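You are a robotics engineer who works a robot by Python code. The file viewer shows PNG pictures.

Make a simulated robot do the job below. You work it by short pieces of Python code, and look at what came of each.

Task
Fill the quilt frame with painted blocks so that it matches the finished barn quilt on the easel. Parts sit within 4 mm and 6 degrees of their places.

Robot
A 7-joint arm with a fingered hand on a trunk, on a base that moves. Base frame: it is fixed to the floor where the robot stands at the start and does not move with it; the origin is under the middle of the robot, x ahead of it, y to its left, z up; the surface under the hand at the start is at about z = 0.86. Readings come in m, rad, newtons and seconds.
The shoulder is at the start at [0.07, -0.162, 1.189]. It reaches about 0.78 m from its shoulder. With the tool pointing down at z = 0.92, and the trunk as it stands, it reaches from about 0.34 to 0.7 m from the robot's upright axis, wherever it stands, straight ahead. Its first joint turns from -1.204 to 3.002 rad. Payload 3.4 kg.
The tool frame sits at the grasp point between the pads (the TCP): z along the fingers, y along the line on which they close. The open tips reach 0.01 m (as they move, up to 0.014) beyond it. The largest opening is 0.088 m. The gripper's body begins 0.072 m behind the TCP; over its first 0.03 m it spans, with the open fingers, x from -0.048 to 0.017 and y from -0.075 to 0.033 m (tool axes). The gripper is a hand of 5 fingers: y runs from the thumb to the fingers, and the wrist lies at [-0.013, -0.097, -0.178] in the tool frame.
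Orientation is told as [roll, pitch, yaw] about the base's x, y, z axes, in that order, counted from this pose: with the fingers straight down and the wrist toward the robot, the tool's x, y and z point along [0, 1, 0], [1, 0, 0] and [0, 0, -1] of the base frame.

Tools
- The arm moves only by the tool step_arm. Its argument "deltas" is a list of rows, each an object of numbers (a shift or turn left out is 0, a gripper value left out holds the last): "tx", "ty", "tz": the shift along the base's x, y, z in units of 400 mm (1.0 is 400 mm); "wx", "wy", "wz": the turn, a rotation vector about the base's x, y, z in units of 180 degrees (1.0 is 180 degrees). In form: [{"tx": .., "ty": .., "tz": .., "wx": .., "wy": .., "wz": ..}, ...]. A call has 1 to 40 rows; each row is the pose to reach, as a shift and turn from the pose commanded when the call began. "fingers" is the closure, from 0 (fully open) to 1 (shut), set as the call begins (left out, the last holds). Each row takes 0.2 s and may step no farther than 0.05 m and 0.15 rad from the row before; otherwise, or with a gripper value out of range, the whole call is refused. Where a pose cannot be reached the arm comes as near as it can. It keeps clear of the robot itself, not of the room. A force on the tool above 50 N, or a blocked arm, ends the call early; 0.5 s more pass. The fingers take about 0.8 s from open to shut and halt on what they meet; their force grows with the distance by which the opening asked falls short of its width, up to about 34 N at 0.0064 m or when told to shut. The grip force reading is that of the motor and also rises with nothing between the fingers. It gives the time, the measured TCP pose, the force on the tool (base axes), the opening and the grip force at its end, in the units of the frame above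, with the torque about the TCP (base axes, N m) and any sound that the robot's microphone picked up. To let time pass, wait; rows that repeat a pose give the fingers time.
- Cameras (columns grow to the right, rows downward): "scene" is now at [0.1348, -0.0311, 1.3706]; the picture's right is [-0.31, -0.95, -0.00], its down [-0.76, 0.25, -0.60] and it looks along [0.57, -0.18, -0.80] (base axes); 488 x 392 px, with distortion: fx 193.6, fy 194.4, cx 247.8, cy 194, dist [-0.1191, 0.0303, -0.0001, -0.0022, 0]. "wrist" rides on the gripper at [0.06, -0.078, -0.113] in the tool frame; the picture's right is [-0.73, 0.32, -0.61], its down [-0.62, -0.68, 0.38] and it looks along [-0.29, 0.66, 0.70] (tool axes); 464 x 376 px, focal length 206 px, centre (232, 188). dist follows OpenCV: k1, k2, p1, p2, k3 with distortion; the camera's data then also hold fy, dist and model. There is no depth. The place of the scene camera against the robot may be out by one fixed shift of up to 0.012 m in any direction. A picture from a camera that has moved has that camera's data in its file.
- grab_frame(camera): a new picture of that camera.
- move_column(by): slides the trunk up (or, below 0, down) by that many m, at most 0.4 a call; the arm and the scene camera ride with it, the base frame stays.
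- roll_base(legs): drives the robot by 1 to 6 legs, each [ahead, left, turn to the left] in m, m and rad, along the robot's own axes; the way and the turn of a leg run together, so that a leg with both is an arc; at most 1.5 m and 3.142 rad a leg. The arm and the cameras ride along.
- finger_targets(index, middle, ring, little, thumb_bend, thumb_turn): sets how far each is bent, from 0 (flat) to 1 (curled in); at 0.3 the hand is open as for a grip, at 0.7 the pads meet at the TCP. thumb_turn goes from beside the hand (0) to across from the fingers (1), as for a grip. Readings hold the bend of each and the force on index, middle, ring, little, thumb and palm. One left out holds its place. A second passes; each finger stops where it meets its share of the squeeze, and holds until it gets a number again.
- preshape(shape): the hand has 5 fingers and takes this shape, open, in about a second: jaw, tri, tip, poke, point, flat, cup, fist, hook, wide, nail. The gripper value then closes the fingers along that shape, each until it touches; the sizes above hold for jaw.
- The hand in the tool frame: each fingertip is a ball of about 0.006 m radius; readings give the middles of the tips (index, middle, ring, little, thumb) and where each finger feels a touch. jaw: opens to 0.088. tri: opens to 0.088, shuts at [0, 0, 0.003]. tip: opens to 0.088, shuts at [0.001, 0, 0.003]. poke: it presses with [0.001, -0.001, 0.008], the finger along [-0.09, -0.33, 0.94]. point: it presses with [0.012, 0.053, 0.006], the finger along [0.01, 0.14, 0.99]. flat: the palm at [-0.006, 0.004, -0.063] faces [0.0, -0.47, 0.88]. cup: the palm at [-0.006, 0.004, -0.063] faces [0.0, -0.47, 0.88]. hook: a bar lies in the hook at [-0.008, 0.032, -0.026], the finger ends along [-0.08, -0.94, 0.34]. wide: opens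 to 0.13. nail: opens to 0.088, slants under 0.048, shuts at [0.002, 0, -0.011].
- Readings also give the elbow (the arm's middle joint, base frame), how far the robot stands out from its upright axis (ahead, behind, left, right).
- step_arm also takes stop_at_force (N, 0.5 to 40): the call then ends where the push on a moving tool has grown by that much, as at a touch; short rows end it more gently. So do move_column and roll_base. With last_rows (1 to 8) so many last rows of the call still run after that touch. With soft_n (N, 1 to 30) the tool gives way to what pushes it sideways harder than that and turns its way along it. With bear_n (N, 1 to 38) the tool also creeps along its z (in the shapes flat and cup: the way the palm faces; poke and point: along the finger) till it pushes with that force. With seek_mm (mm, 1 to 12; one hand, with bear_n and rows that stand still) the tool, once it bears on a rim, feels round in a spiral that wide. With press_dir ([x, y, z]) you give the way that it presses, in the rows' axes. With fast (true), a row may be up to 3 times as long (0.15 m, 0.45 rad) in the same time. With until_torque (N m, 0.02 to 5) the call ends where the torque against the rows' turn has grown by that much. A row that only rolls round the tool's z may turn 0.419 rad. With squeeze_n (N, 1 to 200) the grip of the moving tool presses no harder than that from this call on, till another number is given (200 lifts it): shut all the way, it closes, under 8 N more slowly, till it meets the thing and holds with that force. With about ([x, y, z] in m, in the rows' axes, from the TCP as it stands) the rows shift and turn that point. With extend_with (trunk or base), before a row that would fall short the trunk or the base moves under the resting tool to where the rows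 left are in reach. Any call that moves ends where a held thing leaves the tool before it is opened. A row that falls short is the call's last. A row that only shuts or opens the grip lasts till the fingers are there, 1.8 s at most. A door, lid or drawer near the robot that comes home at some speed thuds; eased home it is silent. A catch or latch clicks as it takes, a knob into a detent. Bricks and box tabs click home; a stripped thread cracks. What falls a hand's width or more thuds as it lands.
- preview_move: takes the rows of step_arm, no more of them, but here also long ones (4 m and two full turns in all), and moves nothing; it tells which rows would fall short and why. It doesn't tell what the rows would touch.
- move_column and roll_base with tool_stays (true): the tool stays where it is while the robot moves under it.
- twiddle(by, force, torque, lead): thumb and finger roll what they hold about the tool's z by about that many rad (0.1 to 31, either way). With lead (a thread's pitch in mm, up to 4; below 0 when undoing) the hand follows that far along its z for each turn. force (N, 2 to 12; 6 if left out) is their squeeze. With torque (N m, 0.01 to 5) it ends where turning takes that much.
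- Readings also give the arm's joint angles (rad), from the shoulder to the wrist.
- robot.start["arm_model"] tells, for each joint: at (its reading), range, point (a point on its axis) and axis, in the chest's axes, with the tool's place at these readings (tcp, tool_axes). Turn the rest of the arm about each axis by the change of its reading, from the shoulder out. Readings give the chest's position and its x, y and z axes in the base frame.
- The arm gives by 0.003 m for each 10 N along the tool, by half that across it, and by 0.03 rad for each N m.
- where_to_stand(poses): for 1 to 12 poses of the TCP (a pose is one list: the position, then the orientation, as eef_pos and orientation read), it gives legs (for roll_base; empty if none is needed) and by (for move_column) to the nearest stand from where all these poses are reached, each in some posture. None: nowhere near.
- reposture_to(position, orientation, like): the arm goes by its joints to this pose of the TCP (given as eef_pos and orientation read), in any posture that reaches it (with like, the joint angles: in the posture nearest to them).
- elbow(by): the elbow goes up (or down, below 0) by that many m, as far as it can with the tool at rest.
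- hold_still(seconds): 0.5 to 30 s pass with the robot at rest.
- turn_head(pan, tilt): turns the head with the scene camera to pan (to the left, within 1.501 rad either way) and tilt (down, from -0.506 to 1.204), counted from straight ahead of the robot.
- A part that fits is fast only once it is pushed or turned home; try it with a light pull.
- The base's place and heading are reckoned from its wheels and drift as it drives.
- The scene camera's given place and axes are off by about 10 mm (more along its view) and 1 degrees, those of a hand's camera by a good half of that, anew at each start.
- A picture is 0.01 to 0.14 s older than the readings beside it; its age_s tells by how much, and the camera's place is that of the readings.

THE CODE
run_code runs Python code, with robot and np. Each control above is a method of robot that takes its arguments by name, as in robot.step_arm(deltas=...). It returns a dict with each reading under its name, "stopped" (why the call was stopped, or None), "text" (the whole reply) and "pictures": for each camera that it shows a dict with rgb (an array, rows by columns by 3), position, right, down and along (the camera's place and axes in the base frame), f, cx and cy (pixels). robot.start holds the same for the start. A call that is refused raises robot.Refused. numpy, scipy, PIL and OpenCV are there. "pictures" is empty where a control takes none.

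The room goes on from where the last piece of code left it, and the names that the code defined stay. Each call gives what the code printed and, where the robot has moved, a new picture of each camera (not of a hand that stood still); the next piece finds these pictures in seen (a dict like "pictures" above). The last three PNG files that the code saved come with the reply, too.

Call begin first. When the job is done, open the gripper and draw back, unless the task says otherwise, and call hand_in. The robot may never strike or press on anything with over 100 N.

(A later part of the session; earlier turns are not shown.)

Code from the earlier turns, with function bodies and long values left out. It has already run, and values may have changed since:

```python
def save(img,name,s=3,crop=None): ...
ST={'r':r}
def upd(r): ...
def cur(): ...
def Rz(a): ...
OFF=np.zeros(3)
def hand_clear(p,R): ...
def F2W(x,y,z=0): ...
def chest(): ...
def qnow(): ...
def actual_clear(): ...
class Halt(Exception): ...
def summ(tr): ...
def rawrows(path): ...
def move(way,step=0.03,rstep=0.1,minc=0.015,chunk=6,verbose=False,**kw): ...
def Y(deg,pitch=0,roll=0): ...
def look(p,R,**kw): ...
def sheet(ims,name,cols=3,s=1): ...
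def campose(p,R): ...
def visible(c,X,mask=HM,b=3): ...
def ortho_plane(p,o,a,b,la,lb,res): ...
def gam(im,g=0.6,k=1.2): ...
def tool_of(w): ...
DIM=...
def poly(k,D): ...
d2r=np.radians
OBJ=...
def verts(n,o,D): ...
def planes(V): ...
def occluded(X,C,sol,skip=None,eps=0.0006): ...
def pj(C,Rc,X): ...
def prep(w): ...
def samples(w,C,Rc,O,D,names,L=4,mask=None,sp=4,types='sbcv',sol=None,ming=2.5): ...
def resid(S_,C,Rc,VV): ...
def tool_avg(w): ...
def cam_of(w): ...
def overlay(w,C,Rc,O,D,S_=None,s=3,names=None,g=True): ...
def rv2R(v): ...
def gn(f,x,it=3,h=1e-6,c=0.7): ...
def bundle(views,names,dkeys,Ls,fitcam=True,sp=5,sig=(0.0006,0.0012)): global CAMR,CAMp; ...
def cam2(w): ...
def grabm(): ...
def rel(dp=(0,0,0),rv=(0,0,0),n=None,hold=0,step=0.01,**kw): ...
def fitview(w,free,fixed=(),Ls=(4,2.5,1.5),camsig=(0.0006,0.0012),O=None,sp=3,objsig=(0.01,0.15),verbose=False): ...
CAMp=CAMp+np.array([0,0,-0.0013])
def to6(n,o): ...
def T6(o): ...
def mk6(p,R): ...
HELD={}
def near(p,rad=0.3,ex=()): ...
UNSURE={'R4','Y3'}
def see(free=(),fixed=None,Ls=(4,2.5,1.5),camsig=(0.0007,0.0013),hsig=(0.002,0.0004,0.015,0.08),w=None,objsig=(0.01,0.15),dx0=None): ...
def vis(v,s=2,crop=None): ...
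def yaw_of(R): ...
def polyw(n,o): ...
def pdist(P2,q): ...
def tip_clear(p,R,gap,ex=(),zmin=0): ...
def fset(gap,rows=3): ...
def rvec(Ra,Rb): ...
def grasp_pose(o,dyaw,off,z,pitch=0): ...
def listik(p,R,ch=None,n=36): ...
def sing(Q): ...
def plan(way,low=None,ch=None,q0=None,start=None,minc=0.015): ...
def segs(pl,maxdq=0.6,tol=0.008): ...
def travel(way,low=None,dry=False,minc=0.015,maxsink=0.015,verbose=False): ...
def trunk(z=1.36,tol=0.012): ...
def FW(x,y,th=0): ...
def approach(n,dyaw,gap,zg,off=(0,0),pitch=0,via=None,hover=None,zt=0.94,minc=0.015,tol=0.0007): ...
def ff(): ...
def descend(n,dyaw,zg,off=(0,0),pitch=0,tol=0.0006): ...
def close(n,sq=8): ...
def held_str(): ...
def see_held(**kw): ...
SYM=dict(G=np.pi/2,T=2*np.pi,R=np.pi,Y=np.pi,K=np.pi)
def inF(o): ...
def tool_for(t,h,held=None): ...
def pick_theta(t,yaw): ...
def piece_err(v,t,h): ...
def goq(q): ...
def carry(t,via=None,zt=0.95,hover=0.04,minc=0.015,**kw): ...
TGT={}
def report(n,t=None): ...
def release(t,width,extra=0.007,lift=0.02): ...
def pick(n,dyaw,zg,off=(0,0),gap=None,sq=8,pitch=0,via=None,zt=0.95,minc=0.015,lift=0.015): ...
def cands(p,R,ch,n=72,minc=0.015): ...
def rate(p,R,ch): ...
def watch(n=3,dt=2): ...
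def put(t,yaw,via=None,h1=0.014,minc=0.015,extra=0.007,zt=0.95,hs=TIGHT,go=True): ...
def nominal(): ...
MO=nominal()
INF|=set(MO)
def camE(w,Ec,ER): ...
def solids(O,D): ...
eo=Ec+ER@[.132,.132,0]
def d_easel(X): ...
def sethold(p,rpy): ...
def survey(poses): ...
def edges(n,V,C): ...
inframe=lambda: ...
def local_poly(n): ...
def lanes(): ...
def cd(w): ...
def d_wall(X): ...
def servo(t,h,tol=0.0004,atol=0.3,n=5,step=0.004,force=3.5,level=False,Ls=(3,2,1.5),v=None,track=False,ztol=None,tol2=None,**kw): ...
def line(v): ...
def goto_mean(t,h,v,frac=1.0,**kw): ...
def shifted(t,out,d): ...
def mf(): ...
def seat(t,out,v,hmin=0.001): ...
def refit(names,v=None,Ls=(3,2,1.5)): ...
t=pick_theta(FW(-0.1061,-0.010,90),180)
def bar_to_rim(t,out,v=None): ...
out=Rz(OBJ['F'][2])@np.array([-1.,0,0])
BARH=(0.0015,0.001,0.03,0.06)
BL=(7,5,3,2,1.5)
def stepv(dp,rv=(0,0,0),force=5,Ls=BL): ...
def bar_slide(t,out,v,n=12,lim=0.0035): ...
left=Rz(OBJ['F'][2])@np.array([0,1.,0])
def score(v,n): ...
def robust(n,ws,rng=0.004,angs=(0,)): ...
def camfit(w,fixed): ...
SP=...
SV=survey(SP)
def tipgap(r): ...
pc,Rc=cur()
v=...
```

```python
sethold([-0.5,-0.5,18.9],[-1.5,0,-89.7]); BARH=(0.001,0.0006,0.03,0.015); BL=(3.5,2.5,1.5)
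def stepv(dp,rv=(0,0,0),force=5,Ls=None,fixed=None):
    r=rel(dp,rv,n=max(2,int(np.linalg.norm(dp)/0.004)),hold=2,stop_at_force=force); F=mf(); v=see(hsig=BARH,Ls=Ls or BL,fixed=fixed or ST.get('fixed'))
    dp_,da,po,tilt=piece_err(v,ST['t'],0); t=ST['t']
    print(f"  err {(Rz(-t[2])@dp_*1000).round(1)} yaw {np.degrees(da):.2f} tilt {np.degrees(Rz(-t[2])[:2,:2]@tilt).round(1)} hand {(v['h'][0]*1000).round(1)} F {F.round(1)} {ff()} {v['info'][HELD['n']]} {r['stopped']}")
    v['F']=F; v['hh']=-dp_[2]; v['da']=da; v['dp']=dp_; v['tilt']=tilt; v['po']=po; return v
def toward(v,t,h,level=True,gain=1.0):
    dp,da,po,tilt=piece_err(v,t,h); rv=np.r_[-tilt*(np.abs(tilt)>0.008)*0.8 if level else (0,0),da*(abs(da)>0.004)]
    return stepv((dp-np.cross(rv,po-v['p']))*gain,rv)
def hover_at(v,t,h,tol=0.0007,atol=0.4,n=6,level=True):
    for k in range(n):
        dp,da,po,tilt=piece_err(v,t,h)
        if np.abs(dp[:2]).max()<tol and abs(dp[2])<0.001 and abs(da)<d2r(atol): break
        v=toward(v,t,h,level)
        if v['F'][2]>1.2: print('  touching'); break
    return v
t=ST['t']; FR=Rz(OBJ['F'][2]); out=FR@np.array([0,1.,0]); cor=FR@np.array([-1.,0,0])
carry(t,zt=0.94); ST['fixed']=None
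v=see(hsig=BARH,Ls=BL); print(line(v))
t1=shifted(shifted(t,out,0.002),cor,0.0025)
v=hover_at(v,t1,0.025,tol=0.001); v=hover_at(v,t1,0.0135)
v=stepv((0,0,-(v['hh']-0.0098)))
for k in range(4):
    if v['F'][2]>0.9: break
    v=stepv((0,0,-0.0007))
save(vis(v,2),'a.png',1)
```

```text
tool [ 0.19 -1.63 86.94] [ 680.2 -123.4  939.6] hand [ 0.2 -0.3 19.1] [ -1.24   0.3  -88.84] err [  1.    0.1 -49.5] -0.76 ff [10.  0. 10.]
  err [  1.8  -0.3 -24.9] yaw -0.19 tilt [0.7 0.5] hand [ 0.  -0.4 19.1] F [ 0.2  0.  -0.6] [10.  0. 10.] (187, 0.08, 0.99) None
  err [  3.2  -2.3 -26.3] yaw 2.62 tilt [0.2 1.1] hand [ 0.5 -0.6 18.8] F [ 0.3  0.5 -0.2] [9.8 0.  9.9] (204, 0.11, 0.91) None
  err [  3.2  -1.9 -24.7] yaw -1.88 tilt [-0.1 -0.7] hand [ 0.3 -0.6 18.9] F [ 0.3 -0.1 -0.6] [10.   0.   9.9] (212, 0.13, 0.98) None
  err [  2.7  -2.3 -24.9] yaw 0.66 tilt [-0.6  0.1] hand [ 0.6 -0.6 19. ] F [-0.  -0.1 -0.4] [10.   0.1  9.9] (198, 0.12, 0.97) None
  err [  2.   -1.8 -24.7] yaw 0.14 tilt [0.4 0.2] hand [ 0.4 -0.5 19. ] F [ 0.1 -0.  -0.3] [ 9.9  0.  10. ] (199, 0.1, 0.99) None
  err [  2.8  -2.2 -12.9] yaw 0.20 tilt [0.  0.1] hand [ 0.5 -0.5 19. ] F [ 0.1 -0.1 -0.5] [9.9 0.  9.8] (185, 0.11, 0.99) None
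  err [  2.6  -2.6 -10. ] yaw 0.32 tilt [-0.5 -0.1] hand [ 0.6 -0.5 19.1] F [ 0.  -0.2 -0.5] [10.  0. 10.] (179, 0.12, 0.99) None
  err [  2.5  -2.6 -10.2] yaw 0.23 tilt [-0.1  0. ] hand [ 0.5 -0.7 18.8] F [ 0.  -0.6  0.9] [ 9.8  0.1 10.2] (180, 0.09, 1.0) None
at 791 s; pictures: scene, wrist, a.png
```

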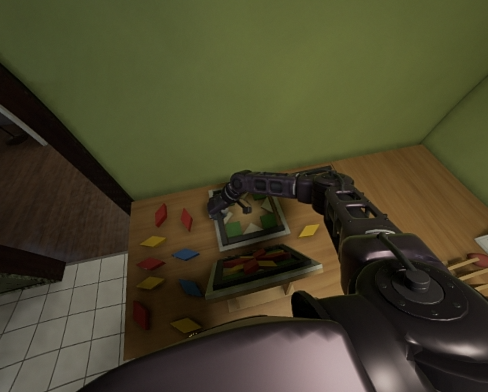

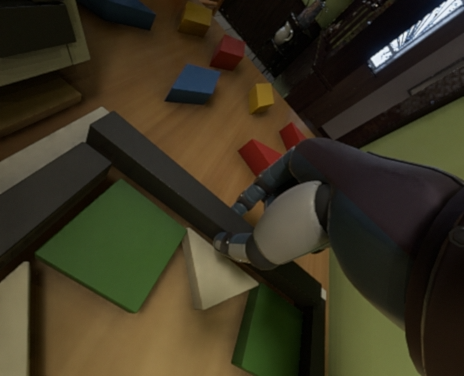

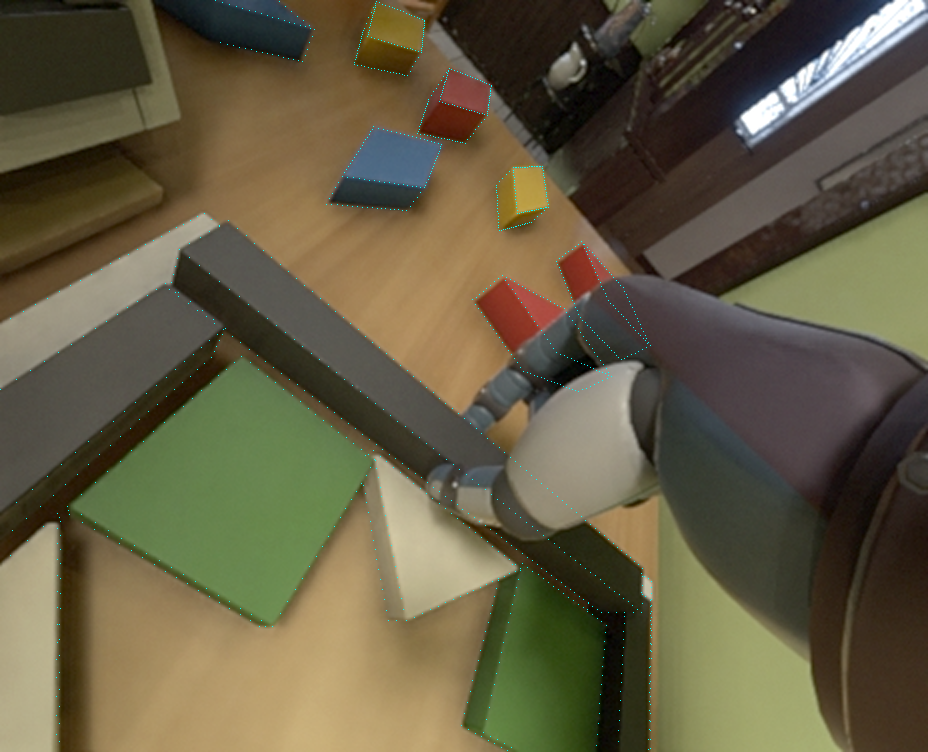

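```python
def slide_in(t,v,dirs,n=10):
    h0=v['hh']; over=0
    for k in range(n):
        if v['hh']<h0-0.0018: break
        dp=v['dp'].copy(); dp[2]=0
        if np.linalg.norm(dp)<0.0009 and v['F'][2]>0.6: over+=0.0005
        dp-=sum(dirs)*over; dp=np.clip(dp,-0.0011,0.0011)
        dz=float(np.clip((v['F'][2]-1.5)*0.0004,-0.0012,0.0006))
        v=stepv(dp+[0,0,dz],(0,0,0.7*v['da']*(abs(v['da'])>0.008)))
    return v
def lower_in(t,v,n=8,hmin=0.0008):
    for k in range(n):
        if v['F'][2]>0.8 or v['hh']<hmin: break
        dp=np.clip(v['dp'],-0.0008,0.0008)*(np.abs(v['dp'])>0.0003); F=v['F'].copy(); F[2]=0
        if np.linalg.norm(F)>1.0: dp=F*0.0003
        dp[2]=-min(0.003,max(0.0007,(v['hh']-0.002)*0.8))
        v=stepv(dp,(0,0,0.7*v['da']*(abs(v['da'])>0.008)))
    if v['F'][2]>1.0 and v['hh']<0.005: v=stepv((0,0,0.0002+0.0003*v['F'][2]))
    return v
v=slide_in(t,v,[out,cor])
if v['hh']<0.0085: v=lower_in(t,v)
save(vis(v,2),'a.png',1)
```

```text
err [  1.6  -1.6 -10.2] yaw 0.27 tilt [0.9 0. ] hand [ 0.6 -0.4 18.8] F [-0.2  0.6  1.2] [10.4  0.2  9.9] (173, 0.07, 0.98) None
  err [  0.3   0.3 -10.1] yaw -0.29 tilt [2.9 0.6] hand [ 0.1 -1.1 17.9] F [-0.3  0.5  2.5] [10.1  0.   9.6] (184, 0.1, 0.69) None
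  err [  0.3   0.4 -10.1] yaw -0.30 tilt [2.8 0.6] hand [ 0.1 -1.2 17.9] F [-0.4  0.3  2.8] [10.2  0.   9.6] (185, 0.11, 0.7) None
  err [ -2.    1.2 -10.1] yaw -0.20 tilt [0.2 1. ] hand [ 0.1 -1.7 18.3] F [-0.4  0.3 -0.4] [10.2  0.1 10.3] (177, 0.13, 0.8) None
  err [ 0.2  0.7 -7.8] yaw 0.59 tilt [ 2.  -0.2] hand [ 1.  -0.4 19.5] F [-0.   0.2 -0.5] [10.3  0.  10.2] (156, 0.12, 0.87) None
  err [-0.3 -0.4 -5.6] yaw 0.54 tilt [ 1.1 -0.1] hand [ 1.1 -0.8 19.5] F [-0.3 -1.2 -0.3] [ 9.1  0.  10.4] (158, 0.16, 0.89) None
  err [-1.4 -0.3 -4. ] yaw -0.03 tilt [1.9 0. ] hand [ 0.5 -0.9 19. ] F [-0.5 -1.5  3.5] [ 9.2  0.1 14. ] (130, 0.07, 0.95) None
  err [-1.2  0.1 -4.8] yaw -0.24 tilt [1.3 0.1] hand [ 0.4 -0.5 18.9] F [-0.   0.  -0.5] [10.4  0.  10.4] (130, 0.06, 0.92) None
at 806 s; pictures: scene, wrist, a.png
```

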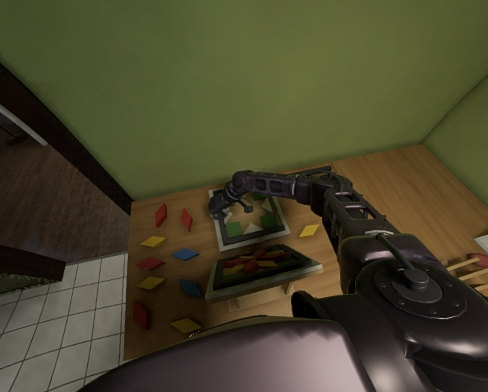

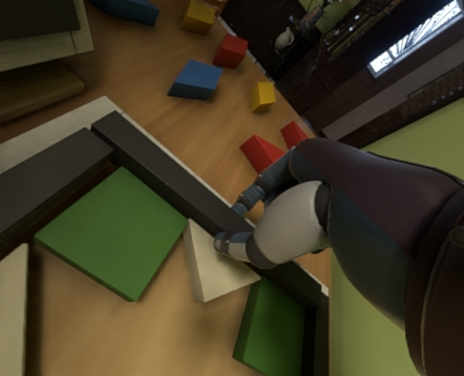

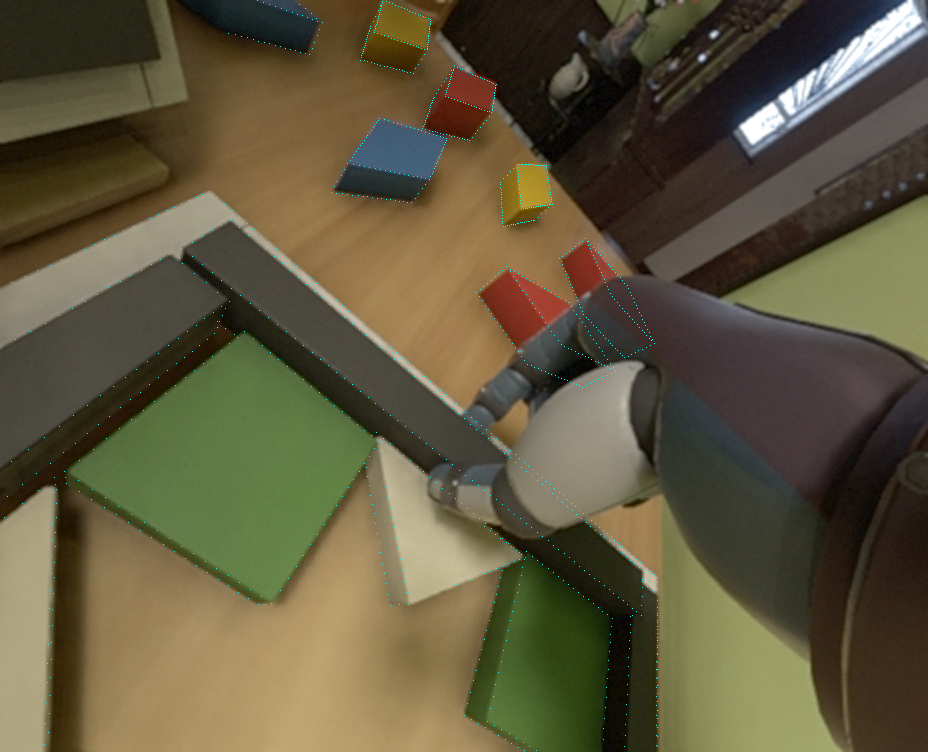

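```python
v=release(t,0.019,0.006); v=refit(['K1','K3','G3','G2','T4'],v,Ls=(4,3,2,1.5)); save(vis(v,3),'a.png',1); print(ST['r']['text'][-200:])
```

```text
released K1: in frame [ -8.8 105.7] err [ 1.2  -0.35] mm 0.21 deg (122, 0.09, 0.89) [0.  0.1 0. ] [0.1, -0.8, 0.2]
 lifted None K1: in frame [ -8.9 105.8] err [ 1.12 -0.3 ] mm 0.25 deg (113, 0.17, 0.93)
   K1: in frame [ -9.  105.6] err [ 1.01 -0.5 ] mm 0.30 deg (112, 0.15, 0.93)
   K3: in frame [106.8   8.9] err [ 0.94 -1.09] mm -0.28 deg (63, 0.22, 0.98)
   G3: in frame [67.6 67.1] err [ 0.33 -0.83] mm -0.27 deg (84, 0.17, 0.99)
   G2: in frame [-63.3  66.6] err [ 5.04 -1.35] mm -1.88 deg (149, 0.15, 0.93)
   T4: in frame [ 0.9 74.4] err [ 1.35 -1.74] mm -2.37 deg (81, 0.21, 0.96)
[0.524, 0.261, 0.261, 0.365]
chest position: [0.2202, -0.091, 1.3672]
chest axes: [[1.0, -0.0004, -0.0008], [0.0004, 1.0, 0.0014], [0.0008, -0.0014, 1.0]]
head pan, tilt: [-0.3, 1.002]
stops so far: 1
at 809 s; pictures: scene, wrist, a.png
```

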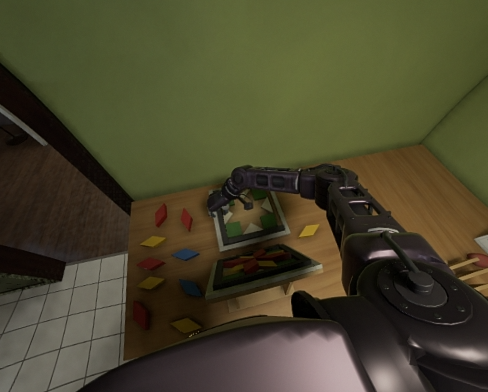

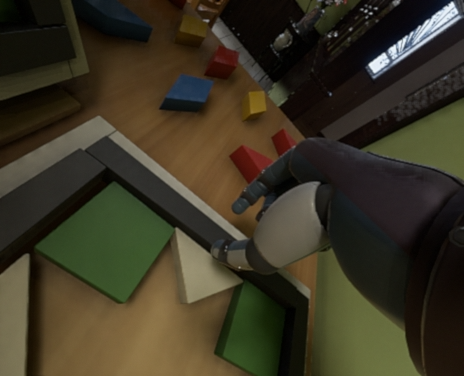

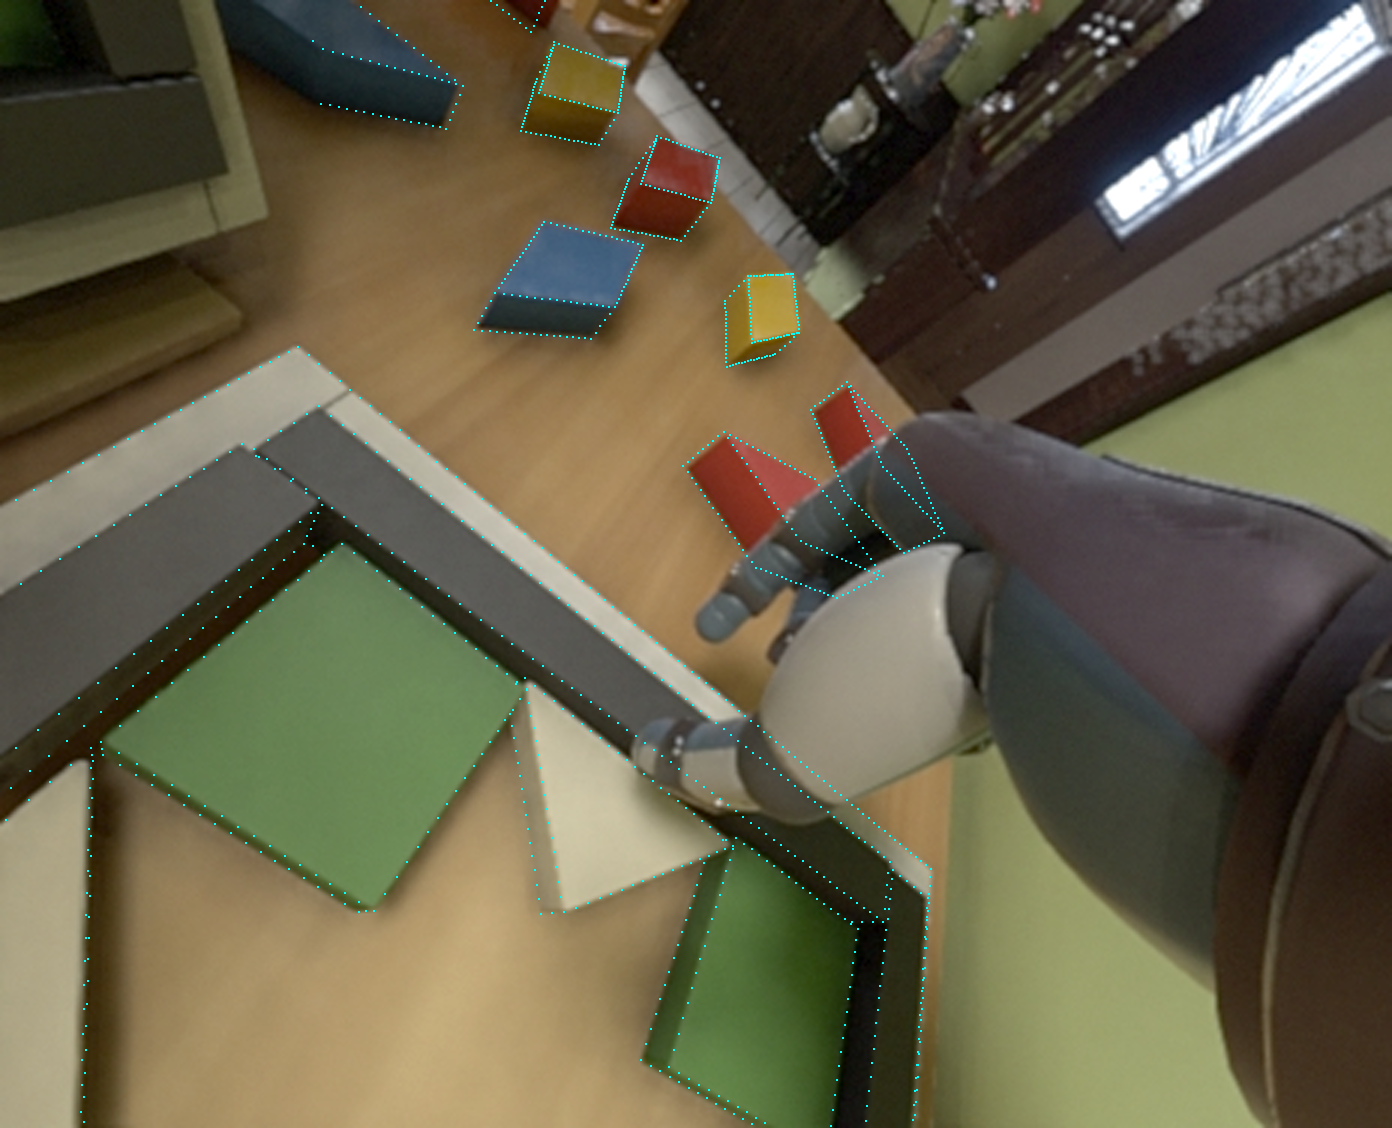

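```python
def relocalize():
    global eo,OFF
    upd(robot.hold_still(seconds=0.5)); ds=[]
    v=see(camsig=(0.005,0.01),Ls=(8,6,4,2.5,1.5)); p,R=tool_avg(v['w'])
    yaw=rvec(R,v['R'])[2]; d=v['p']-p
    print('reloc',(d*1000).round(1),np.degrees(rvec(R,v['R'])).round(2),v['info'])
    if np.linalg.norm(d[:2])>0.0015 or abs(yaw)>0.003:
        M=Rz(-yaw)[:2,:2]
        for D_ in (OBJ,TGT):
            for n,o in D_.items(): D_[n]=np.r_[M@(o[:2]-v['p'][:2])+p[:2],o[2]-yaw]
        OFF=OFF-np.r_[d[:2],0]; print('map moved')
    return v
def base_to(x,y):
    c=chest(); r=upd(robot.roll_base(legs=[[float(x-c[0]),float(y-c[1]),0]])); print(r['stopped'],r['robot x, y, heading'],chest(),r['chest axes'][0])
    if r['stopped']: raise Halt(r['stopped'])
pc,Rc=cur(); travel([(np.r_[pc[:2],0.96],Rc),(np.array([0.70,-0.22,0.97]),Y(10,0.1))])
base_to(0.22,-0.19); v=relocalize()
p,R=grasp_pose(OBJ['K4'],-90,(0,-0.001),0.8785,-0.1); print(hand_clear(p,R),rate(p,R,chest()))
```

```text
None [0.2164, -0.1877, -0.001] [ 0.2191 -0.188   1.365 ] [1.0, -0.0019, -0.0007]
reloc [ 0.5 -0.7 -0.6] [ 0.05 -0.05 -0.01] {'K3': (109, 0.78, 0.24), 'K1': (123, 0.09, 0.99), 'T2': (47, 0.29, 0.91), 'G3': (90, 0.26, 1.0), 'G2': (36, 0.42, 0.89), 'F': (210, 0.17, 1.0), 'G1': (104, 0.16, 0.96), 'T4': (70, 0.26, 0.97), 'T3': (77, 0.1, 1.0), 'K4': (110, 0.15, 0.99), 'T1': (24, 0.15, 0.96), 'K2': (80, 0.69, 0.41), 'G4': (58, 0.17, 1.0)}
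(np.float64(0.24401178895396128), np.float64(0.0012912689810631109)) [(0.0, [0.5, 0.6, -0.4, 0.8, 0.9, -0.5, -0.2]), (0.0, [0.6, 0.9, -0.9, 1.2, 0.9, -0.5, 0.4])]
at 816 s; pictures: scene, wrist
```

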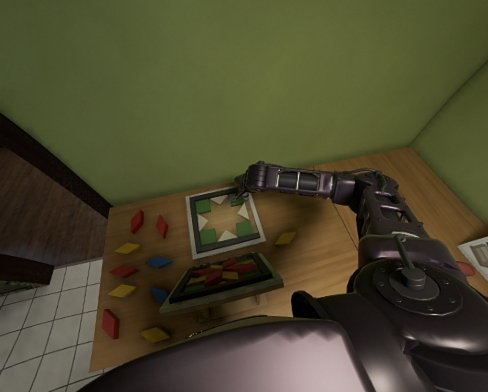

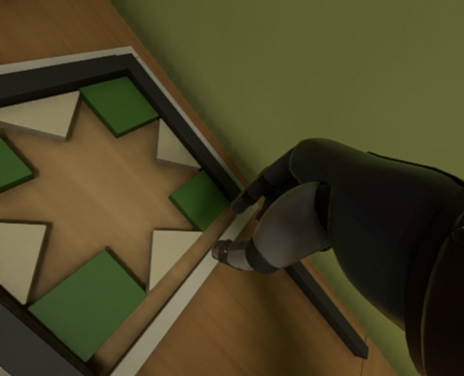

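```python
v=refit(['K3','K2'],Ls=(5,3,2,1.5))
p,R=grasp_pose(OBJ['K4'],-90,(0,-0.001),0.8782,-0.1)
travel([(np.array([p[0]-0.015,p[1],0.95]),R)],low=(p,R),minc=0.005); fset(0.025)
v=see(['K4']); OBJ['K4']=v['O']['K4']; print(v['info'])
p,R=grasp_pose(OBJ['K4'],-90,(0,-0.012),0.896,-0.1)
r=rel(p-v['p'],rvec(v['R'],R),hold=2,stop_at_force=4); v=see(['K4']); OBJ['K4']=v['O']['K4']; print(r['stopped'],v['p'],r['force'])
p,R=grasp_pose(OBJ['K4'],-90,(0,-0.001),0.896,-0.1)
r=rel(p-v['p'],rvec(v['R'],R),hold=2,step=0.002,stop_at_force=3); v=see(['K4']); OBJ['K4']=v['O']['K4']; print(r['stopped'],v['p'],p,mf(),ST['r']['finger forces'])
```

```text
K3: in frame [105.2   9.2] err [-0.6  -0.85] mm -0.54 deg (109, 0.08, 1.0)
   K2: in frame [-107.1  -10. ] err [-0.73 -0.16] mm -0.00 deg (78, 1.04, 0.46)
{'K4': (164, 0.12, 0.98)}
None [ 0.775  -0.5634  0.8956] [0.4, 0.2, -0.1]
None [ 0.7854 -0.565   0.895 ] [ 0.7864 -0.565   0.896 ] [-0.13 -0.02  0.03] [0.0, 0.1, 0.0, 0.1, 0.1, 0.0]
at 828 s; pictures: scene, wrist
```

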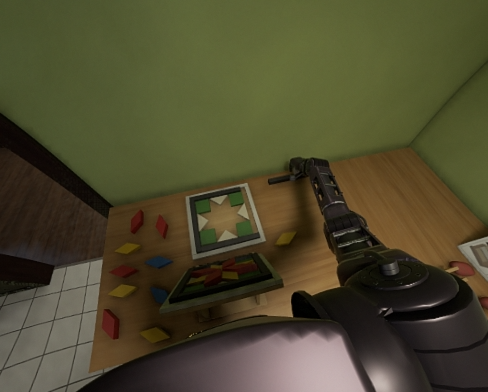

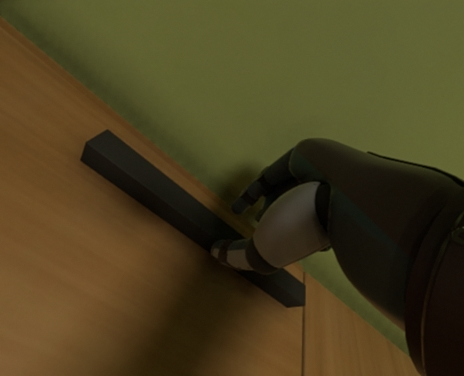

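```python
descend('K4',-90,0.8783,(0,-0.0005),-0.1); v=close('K4',10); print(held_str())
r=rel((-0.004,0,0.012),step=0.004,hold=2); v=see(hsig=(0.002,0.0006,0.03,0.03)); HELD['p'],HELD['R']=v['h']; print(held_str(),ff())
r=rel((-0.03,0,0.02),step=0.012)
t=pick_theta(FW(0.010,-0.1061,0),90); ST['t']=t; FR=Rz(OBJ['F'][2]); out=FR@np.array([0,-1.,0]); cor=FR@np.array([1.,0,0])
carry(t,via=[(np.array([0.69,-0.48,0.95]),Y(0,-0.1)),(np.array([0.68,-0.42,0.95]),Y(87,-0.1))])
v=see(hsig=(0.002,0.001,0.04,0.03),Ls=BL); HELD['p'],HELD['R']=v['h']; print(line(v),v['info'])
v=refit(['K2','K3','G1','G4','T3'],v)
save(vis(v,2),'a.png',1); lanes()
```

```text
down None [ 0.7864 -0.5653  0.8791] [0.  0.  0.1] [-0.3, 0.0, 0.2] [0.1 0.4]
 down None [ 0.7864 -0.5643  0.8781] [0.  0.1 0. ] [-0.8, 0.4, 0.0] [-0.3  0. ]
 down None [ 0.7856 -0.5652  0.8785] [0.1 0.1 0. ] [-0.7, 0.1, -0.8] [ 0.7 -0.1]
 down None [ 0.785  -0.5647  0.8786] [0.1 0.1 0. ] [0.6, 0.2, 0.2] [-0.9 -0.3]
 closed 0.0122 0.0144 10.3 [10.2  0.  10.3] [0.0, 0.8, -0.2] moved [-0.3  1.2] 2.1 (195, 0.18, 0.99) [[0.001, 0.0093, 0.0033], None, None, None, [0.0008, -0.0114, 0.0024]]
p=[ 0.4 -1.9 18.7] rpy=[ 5.5 -0.1 92.4]
p=[ 1.3 -1.6 18.7] rpy=[ 3.7 -1.3 90.4] [9.9 0.  9.9]
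tool [-1.17 -3.8  87.04] [ 692.3 -335.7  949.7] hand [-0.2 -0.7 19.1] [ 5.11  0.28 90.92] err [  1.8   0.9 -59.6] -0.50 ff [10.2  0.  10.1] {'K3': (5, 0.29, 0.8), 'K1': (74, 0.09, 0.99), 'G3': (11, 0.45, 1.0), 'G2': (46, 0.32, 0.98), 'F': (278, 0.12, 0.98), 'G1': (47, 0.2, 1.0), 'T4': (43, 0.35, 0.81), 'T3': (55, 0.12, 0.96), 'K4': (203, 0.12, 0.98), 'T1': (48, 0.18, 1.0), 'K2': (138, 0.49, 0.68), 'G4': (26, 0.14, 0.96)}
   K2: in frame [-106.5   -9.8] err [-0.1   0.01] mm 0.02 deg (138, 0.17, 0.76)
   G1: in frame [-66.4 -68.4] err [ 1.94 -0.81] mm -0.90 deg (47, 0.13, 1.0)
   G4: in frame [ 66.5 -69.1] err [-0.95 -1.2 ] mm -0.66 deg (26, 0.13, 0.96)
   T3: in frame [  1.  -76.5] err [ 1.62 -0.64] mm -0.44 deg (55, 0.05, 0.98)
far {'G3': 21.0, 'G4': 22.0, 'T2': 21.6, 'K1': 20.2, 'K3': 0.5}
left {'G2': 21.3, 'G3': 21.6, 'T4': 20.9, 'K1': 0.6, 'K2': 21.0, 'K3': 2.0}
near {'G1': 21.9, 'G2': 24.6, 'T1': 22.8, 'K1': 2.2, 'K2': 0.3}
right {'G1': 19.9, 'G4': 19.3, 'T3': 20.1, 'K2': 1.4, 'K3': 20.3}
at 843 s; pictures: scene, wrist, a.png
```

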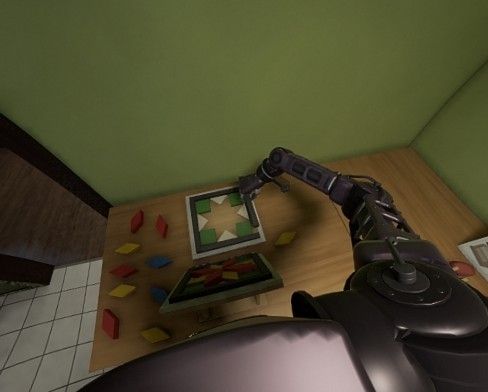

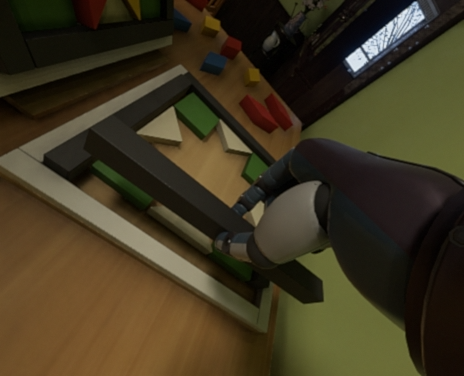

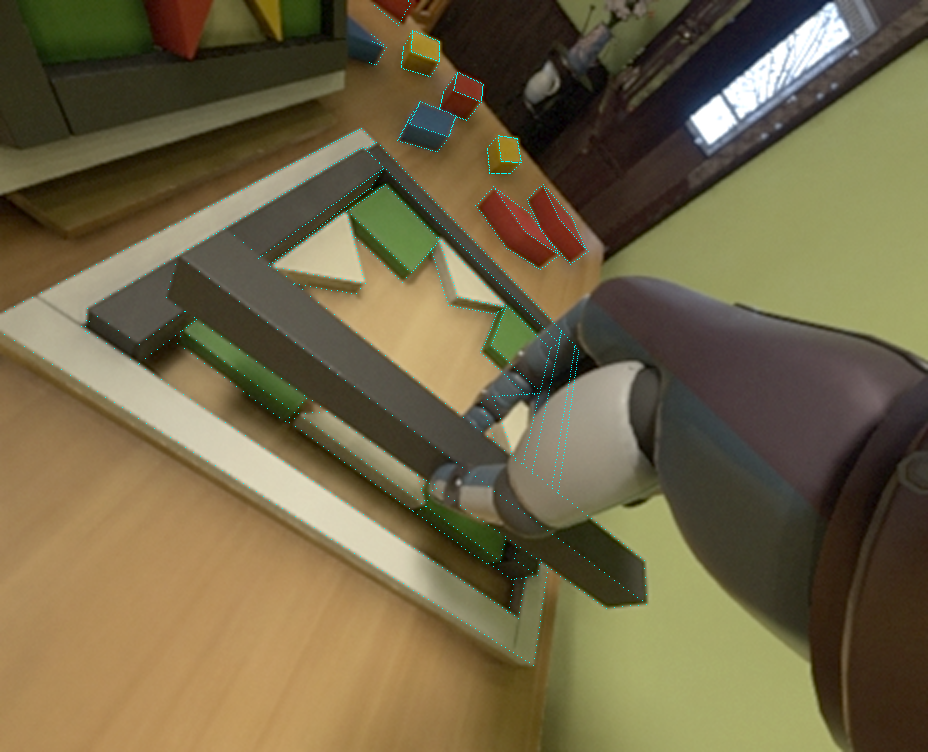

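```python
t=pick_theta(FW(0.0096,-0.1063,0),90); ST['t']=t
t1=shifted(shifted(t,out,0.003),cor,0.0005)
v=see(hsig=BARH,Ls=BL)
v=hover_at(v,t1,0.025,tol=0.001,atol=0.7); v=hover_at(v,t1,0.0145,atol=0.6)
v=stepv((0,0,-(v['hh']-0.0102)))
for k in range(4):
    if v['F'][2]>0.8: break
    v=stepv((0,0,-0.0007))
print('slide')
if v['hh']<0.0112:
    v=slide_in(t,v,[out])
    if v['hh']<0.0085: v=lower_in(t,v)
save(vis(v,2),'a.png',1)
```

```text
err [  0.3  -3.3 -24.7] yaw 0.88 tilt [ 0.3 -0.5] hand [-0.3 -1.  18.9] F [ 0.2 -0.2 -0.6] [9.8 0.1 9.8] (186, 0.08, 0.99) None
  err [  0.7  -3.  -25.1] yaw -0.08 tilt [0.4 0.2] hand [-0.3 -0.9 19. ] F [-0.1  0.  -0.4] [9.8 0.1 9.9] (184, 0.07, 1.0) None
  err [ -0.2  -4.  -14.4] yaw -0.03 tilt [0.4 0.2] hand [-0.3 -0.9 19. ] F [-0.1  0.  -0.6] [9.9 0.1 9.9] (185, 0.06, 0.98) None
  err [  2.2  -4.6 -16. ] yaw -0.96 tilt [ 2.4 -0.8] hand [-0.9 -2.7 17.5] F [ 0.6 -0.  -0.3] [9.8 0.1 9.9] (185, 0.16, 0.82) None
  err [  1.7  -4.  -15.1] yaw -1.04 tilt [ 1.3 -0.9] hand [-1.5 -3.1 17. ] F [ 0.2 -0.1 -0.6] [9.9 0.  9.9] (187, 0.19, 0.8) None
  err [  0.   -2.7 -13.7] yaw -0.56 tilt [-0.4 -0.1] hand [-1.  -3.5 17.4] F [ 0.6  0.2 -0.4] [9.7 0.  9.4] (197, 0.15, 0.82) None
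  err [-0.9 -0.6 -9.8] yaw -0.17 tilt [-2.9 -0.3] hand [ 0.3 -2.1 18.5] F [ 1.8 -0.  -0.2] [9.5 0.  9.6] (189, 0.09, 0.98) None
  err [-1.1 -0.1 -9.2] yaw -0.00 tilt [-4.1 -0.2] hand [ 0.7 -1.3 18.8] F [1.4 1.  0.5] [10.5  0.   9.4] (189, 0.11, 0.97) None
  err [-1.1  0.2 -8.3] yaw 0.02 tilt [-3.9 -0.5] hand [ 0.7 -1.3 18.9] F [ 2.6 -0.2  0.1] [ 9.8  0.  10. ] (186, 0.16, 0.91) None
  err [-1.4  0.6 -7.6] yaw 0.27 tilt [-4.6 -0.5] hand [ 0.9 -0.8 19.1] F [2.9 0.4 0.6] [10.3  0.   9.5] (171, 0.16, 0.87) None
  err [-0.   1.  -6.2] yaw 0.12 tilt [-4.  -1.2] hand [-0.1 -0.7 19.8] F [ 3.3 -0.6  0.1] [9.1 0.  9.4] (145, 0.14, 0.86) None
slide
  err [ 0.1  1.5 -6.1] yaw 0.34 tilt [-4.9 -0.6] hand [-0.2  0.1 19.4] F [3.3 0.7 0.3] [9.6 0.  9. ] (139, 0.3, 0.75) None
  err [-1.5  1.1 -5.5] yaw 0.44 tilt [-4.7 -1.2] hand [ 1.2  0.  19.6] F [3.9 1.6 0.5] [10.5  0.   8.7] (149, 0.17, 0.85) None
  err [-1.6  1.2 -5.3] yaw 0.57 tilt [-5. -1.] hand [ 1.6  0.7 19.3] F [1.4 3.1 0.8] [11.6  0.   8.5] (149, 0.18, 0.86) None
  err [-0.7  1.1 -5.3] yaw 0.34 tilt [-5.7 -1.3] hand [ 1.   1.2 19.4] F [-0.1  4.5  1. ] [11.7  0.1  7.6] (130, 0.13, 0.89) None
  err [-1.4  0.7 -5.6] yaw 0.37 tilt [-5.5 -1.3] hand [ 1.1  1.2 19.1] F [-0.4  5.2  1.4] [12.4  0.1  7.2] (133, 0.14, 0.92) None
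  err [-1.3  0.8 -5.7] yaw 0.40 tilt [-6.  -1.2] hand [ 1.1  1.3 19.1] F [-1.6  5.8  1.2] [13.2  0.   7.2] (135, 0.14, 0.88) None
  err [ 1.1  0.2 -5.6] yaw -0.10 tilt [-6.6 -1.7] hand [ 0.4  1.  19.1] F [-1.   5.4  1. ] [12.7  0.   7.3] (124, 0.13, 0.94) None
  err [ 1.1 -0.1 -5.7] yaw -0.26 tilt [-6.2 -1.9] hand [-0.   0.7 18.9] F [0.1 4.6 1.3] [12.   0.1  7.1] (120, 0.13, 0.96) None
  err [ 0.9  0.1 -5.3] yaw -0.13 tilt [-6.1 -1.8] hand [-0.   0.9 18.9] F [0.6 4.6 2.3] [12.3  0.   7.2] (121, 0.13, 0.96) None
  err [-0.7 -0.3 -5. ] yaw -0.52 tilt [-7.  -2.1] hand [-0.4  0.6 18.6] F [2.1 6.5 0.4] [13.6  0.   7.2] (116, 0.11, 0.94) None
  err [-1.   0.5 -4.3] yaw -0.17 tilt [-7.  -1.7] hand [ 0.3  0.2 18.8] F [0.5 2.5 3.4] [11.6  0.  11.3] (117, 0.14, 0.91) None
  err [-0.9  0.3 -4.4] yaw -0.22 tilt [-7.  -1.8] hand [ 0.2  0.  18.7] F [0.7 2.9 2.1] [11.8  0.   9.6] (114, 0.13, 0.93) None
at 886 s; pictures: scene, wrist, a.png
```

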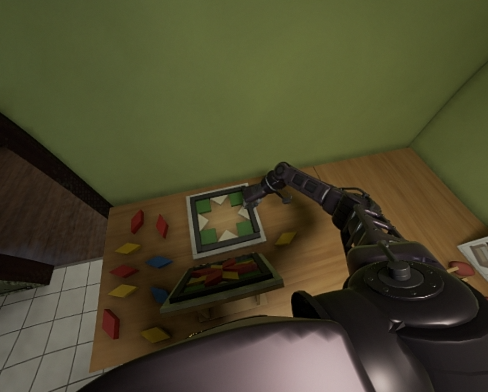

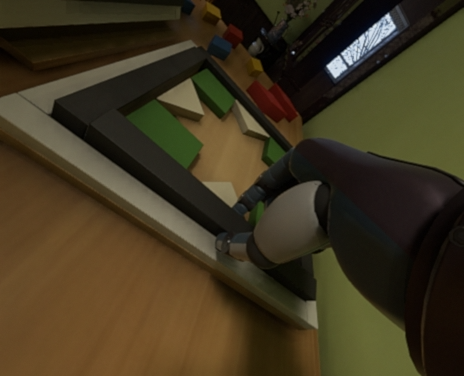

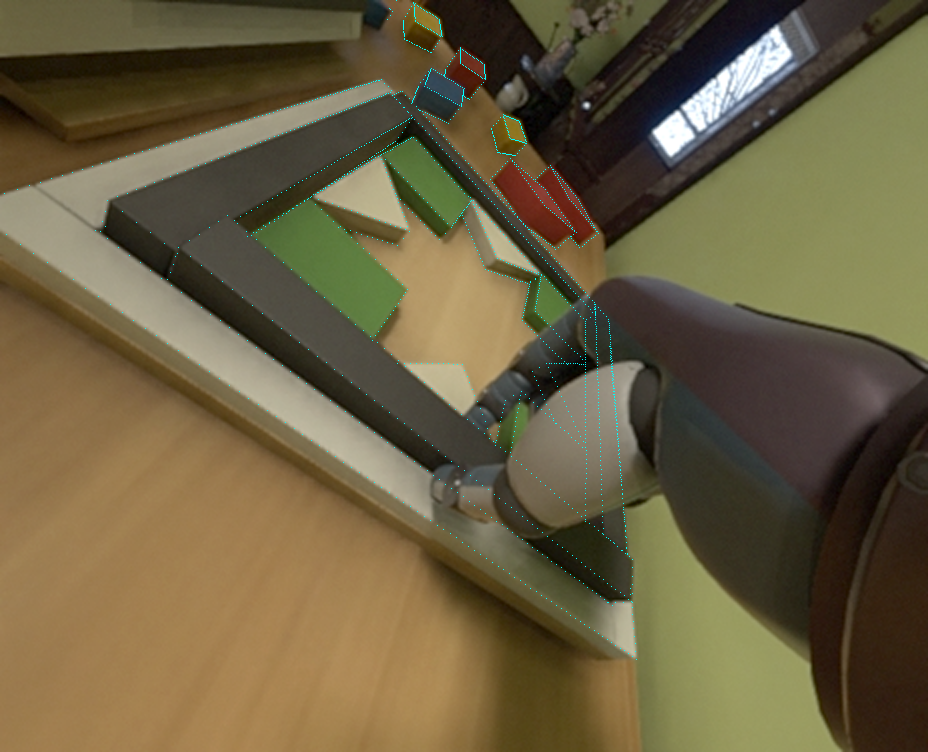

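```python
print(line(v)); HELD['p'],HELD['R']=v['h']
v=stepv(v['F']*0.0003+[0,0,0.0005])
rv=np.r_[-v['tilt']*0.7,0]; v=stepv(-np.cross(rv,v['po']-v['p'])+[0,0,0.0],rv)
for k in range(3):
    if v['F'][2]>0.6 or v['hh']<0.001: break
    F=v['F'].copy(); F[2]=0
    v=stepv(F*0.0003+[0,0,-0.001])
save(vis(v,2),'a.png',1)
```

```text
tool [-1.76 -8.2  85.44] [ 689.3 -338.6  893.9] hand [ 0.2  0.  18.7] [ 1.08 -3.8  91.95] err [-0.9  0.3 -4.4] -0.22 ff [11.8  0.   9.6]
  err [-0.9  0.3 -4.4] yaw -0.25 tilt [-7.2 -1.8] hand [ 0.4 -0.1 18.7] F [0.2 2.4 1.3] [11.4  0.1 10. ] (115, 0.11, 0.9) None
  err [-0.6 -0.7 -4.6] yaw -0.43 tilt [-2.4 -2. ] hand [ 1.  -0.6 18.7] F [ 0.3  2.7 -1.1] [10.9  0.1  8.2] (118, 0.14, 0.86) None
  err [ 0.  -0.4 -4.2] yaw -0.34 tilt [-2.4 -2. ] hand [ 1.1 -0.7 18.7] F [-0.5  1.7  0. ] [10.8  0.1  9.1] (112, 0.11, 0.94) None
  err [-0.1 -0.2 -3.2] yaw -0.08 tilt [-2.4 -1.4] hand [ 1.2 -1.  19. ] F [0.  0.7 2.7] [13.1  0.   9.9] (117, 0.13, 0.88) None
at 893 s; pictures: scene, wrist, a.png
```

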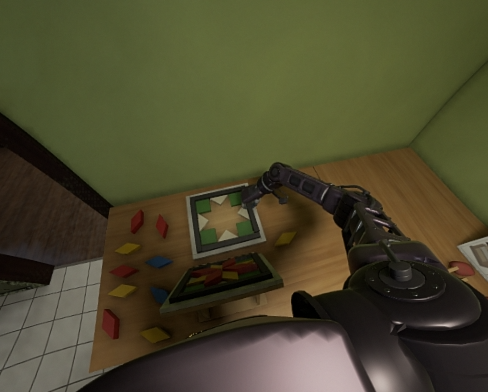

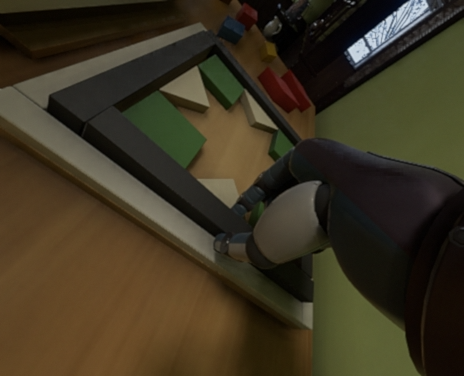

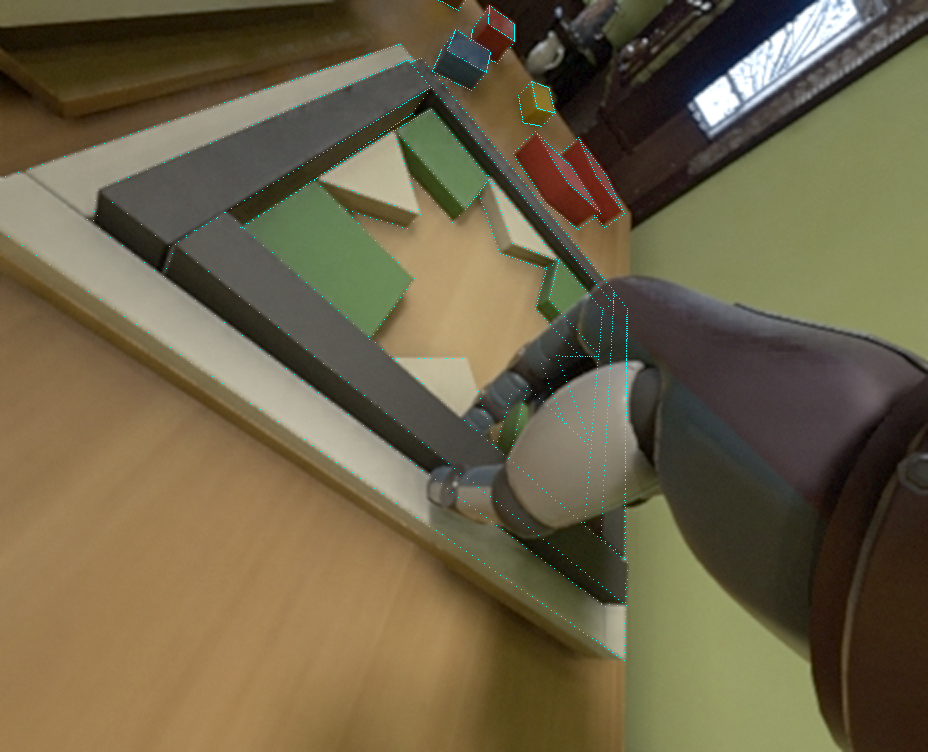

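```python
v=stepv((0,0,0.0009))
v=release(t,0.019,0.006)
pc,Rc=cur(); travel([(np.r_[pc[:2],0.96],Rc)])
fset(0.02)
SP=[((0.66,-0.29,0.97),Y(90,0.2)),((0.63,-0.21,0.97),Y(130,0.1)),((0.68,-0.16,0.96),Y(90,0.3)),((0.68,-0.25,0.96),Y(45,0.35)),((0.72,-0.31,0.95),Y(10,0.3)),((0.735,-0.25,0.95),Y(0,0.3))]
SV=survey(SP)
def resurvey(SV,rob=()):
    for w in SV: camfit(w,['F']+[n for n in OBJ if n not in INF and n not in UNSURE and n!='F'])
    for n in rob: robust(n,SV,0.003)
    SS,rs,sd=bundle(SV,['F']+inframe(),[],[2.5,2,1.5],fitcam=False,sp=3)
    print('F',OBJ['F'])
    for n in inframe():
        r_=np.concatenate([r_[s['n']==n] for s,r_ in zip(SS,rs)]); print(nomrep(n),len(r_),round(float(np.median(abs(r_))),2))
def nomrep(n):
    o=inF(OBJ[n]); k=min([k for k in MO if k[0]==n[0]],key=lambda k:np.linalg.norm(MO[k][:2]-o[:2])); e=o-MO[k]; s=SYM[n[0]]; e[2]=(e[2]+s/2)%s-s/2
    if n[0]=='T': e[:2]+=-0.0064*(np.array([np.cos(o[2]),np.sin(o[2])])-np.array([np.cos(MO[k][2]),np.sin(MO[k][2])]))
    return f"{n} at {(o[:2]*1000).round(1)} off nominal {(e[:2]*1000).round(1)} |{np.linalg.norm(e[:2])*1000:.1f}| mm {np.degrees(e[2]):.1f} deg"
resurvey(SV,['T3','G1','G4','K4','K3'])
sheet([overlay(w,*cam2(w),OBJ,DIM,s=2)[:,:700] for w in [SV[0],SV[2],SV[3],SV[4]]],'a.png',2)
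```

```text
err [-0.  -0.1 -3.2] yaw -0.05 tilt [-2.9 -1.3] hand [ 1.4 -0.6 19.1] F [-0.6  1.9  0.8] [12.9  0.   9.4] (114, 0.14, 0.92) None
 released K4: in frame [   9.9 -106.2] err [0.29 0.07] mm -0.26 deg (124, 0.13, 0.94) [0.  0.  0.3] [-0.4, 0.5, -0.4]
 lifted None K4: in frame [   9.8 -106.2] err [0.23 0.06] mm -0.29 deg (117, 0.13, 0.97)
2.5 5677 mad 0.144
2 5649 mad 0.143
1.5 5623 mad 0.14
F [ 0.6859 -0.2313 -0.0468]
G1 at [-66.5 -67.8] off nominal [ 1.1 -0.2] |1.1| mm -0.7 deg 400 0.15
G2 at [-63.3  67.2] off nominal [ 4.3 -0.4] |4.3| mm -2.0 deg 296 0.2
G3 at [67.4 67.9] off nominal [-0.2  0.3] |0.4| mm -0.1 deg 298 0.15
G4 at [ 66.3 -68.3] off nominal [-1.3 -0.7] |1.4| mm 0.0 deg 102 0.13
T1 at [-73.3  -0. ] off nominal [2.5 0.1] |2.5| mm -1.1 deg 361 0.13
T2 at [75.  -0.7] off nominal [-0.8 -0.7] |1.1| mm -0.3 deg 184 0.15
T3 at [  1.1 -76.1] off nominal [ 1.  -0.3] |1.1| mm -0.5 deg 251 0.14
T4 at [ 0.7 75.2] off nominal [ 1.  -0.6] |1.1| mm -2.2 deg 285 0.13
K1 at [ -9.2 106. ] off nominal [0.8 0.4] |0.9| mm 0.3 deg 597 0.14
K2 at [-106.8  -10. ] off nominal [-1.2 -0. ] |1.2| mm -0.1 deg 820 0.23
K3 at [105.3   9.7] off nominal [-0.3 -0.3] |0.4| mm -0.5 deg 375 0.09
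K4 at [   9.9 -106.2] off nominal [-0.1 -0.6] |0.6| mm 0.0 deg 501 0.25
at 914 s; pictures: scene, wrist, a.png
```

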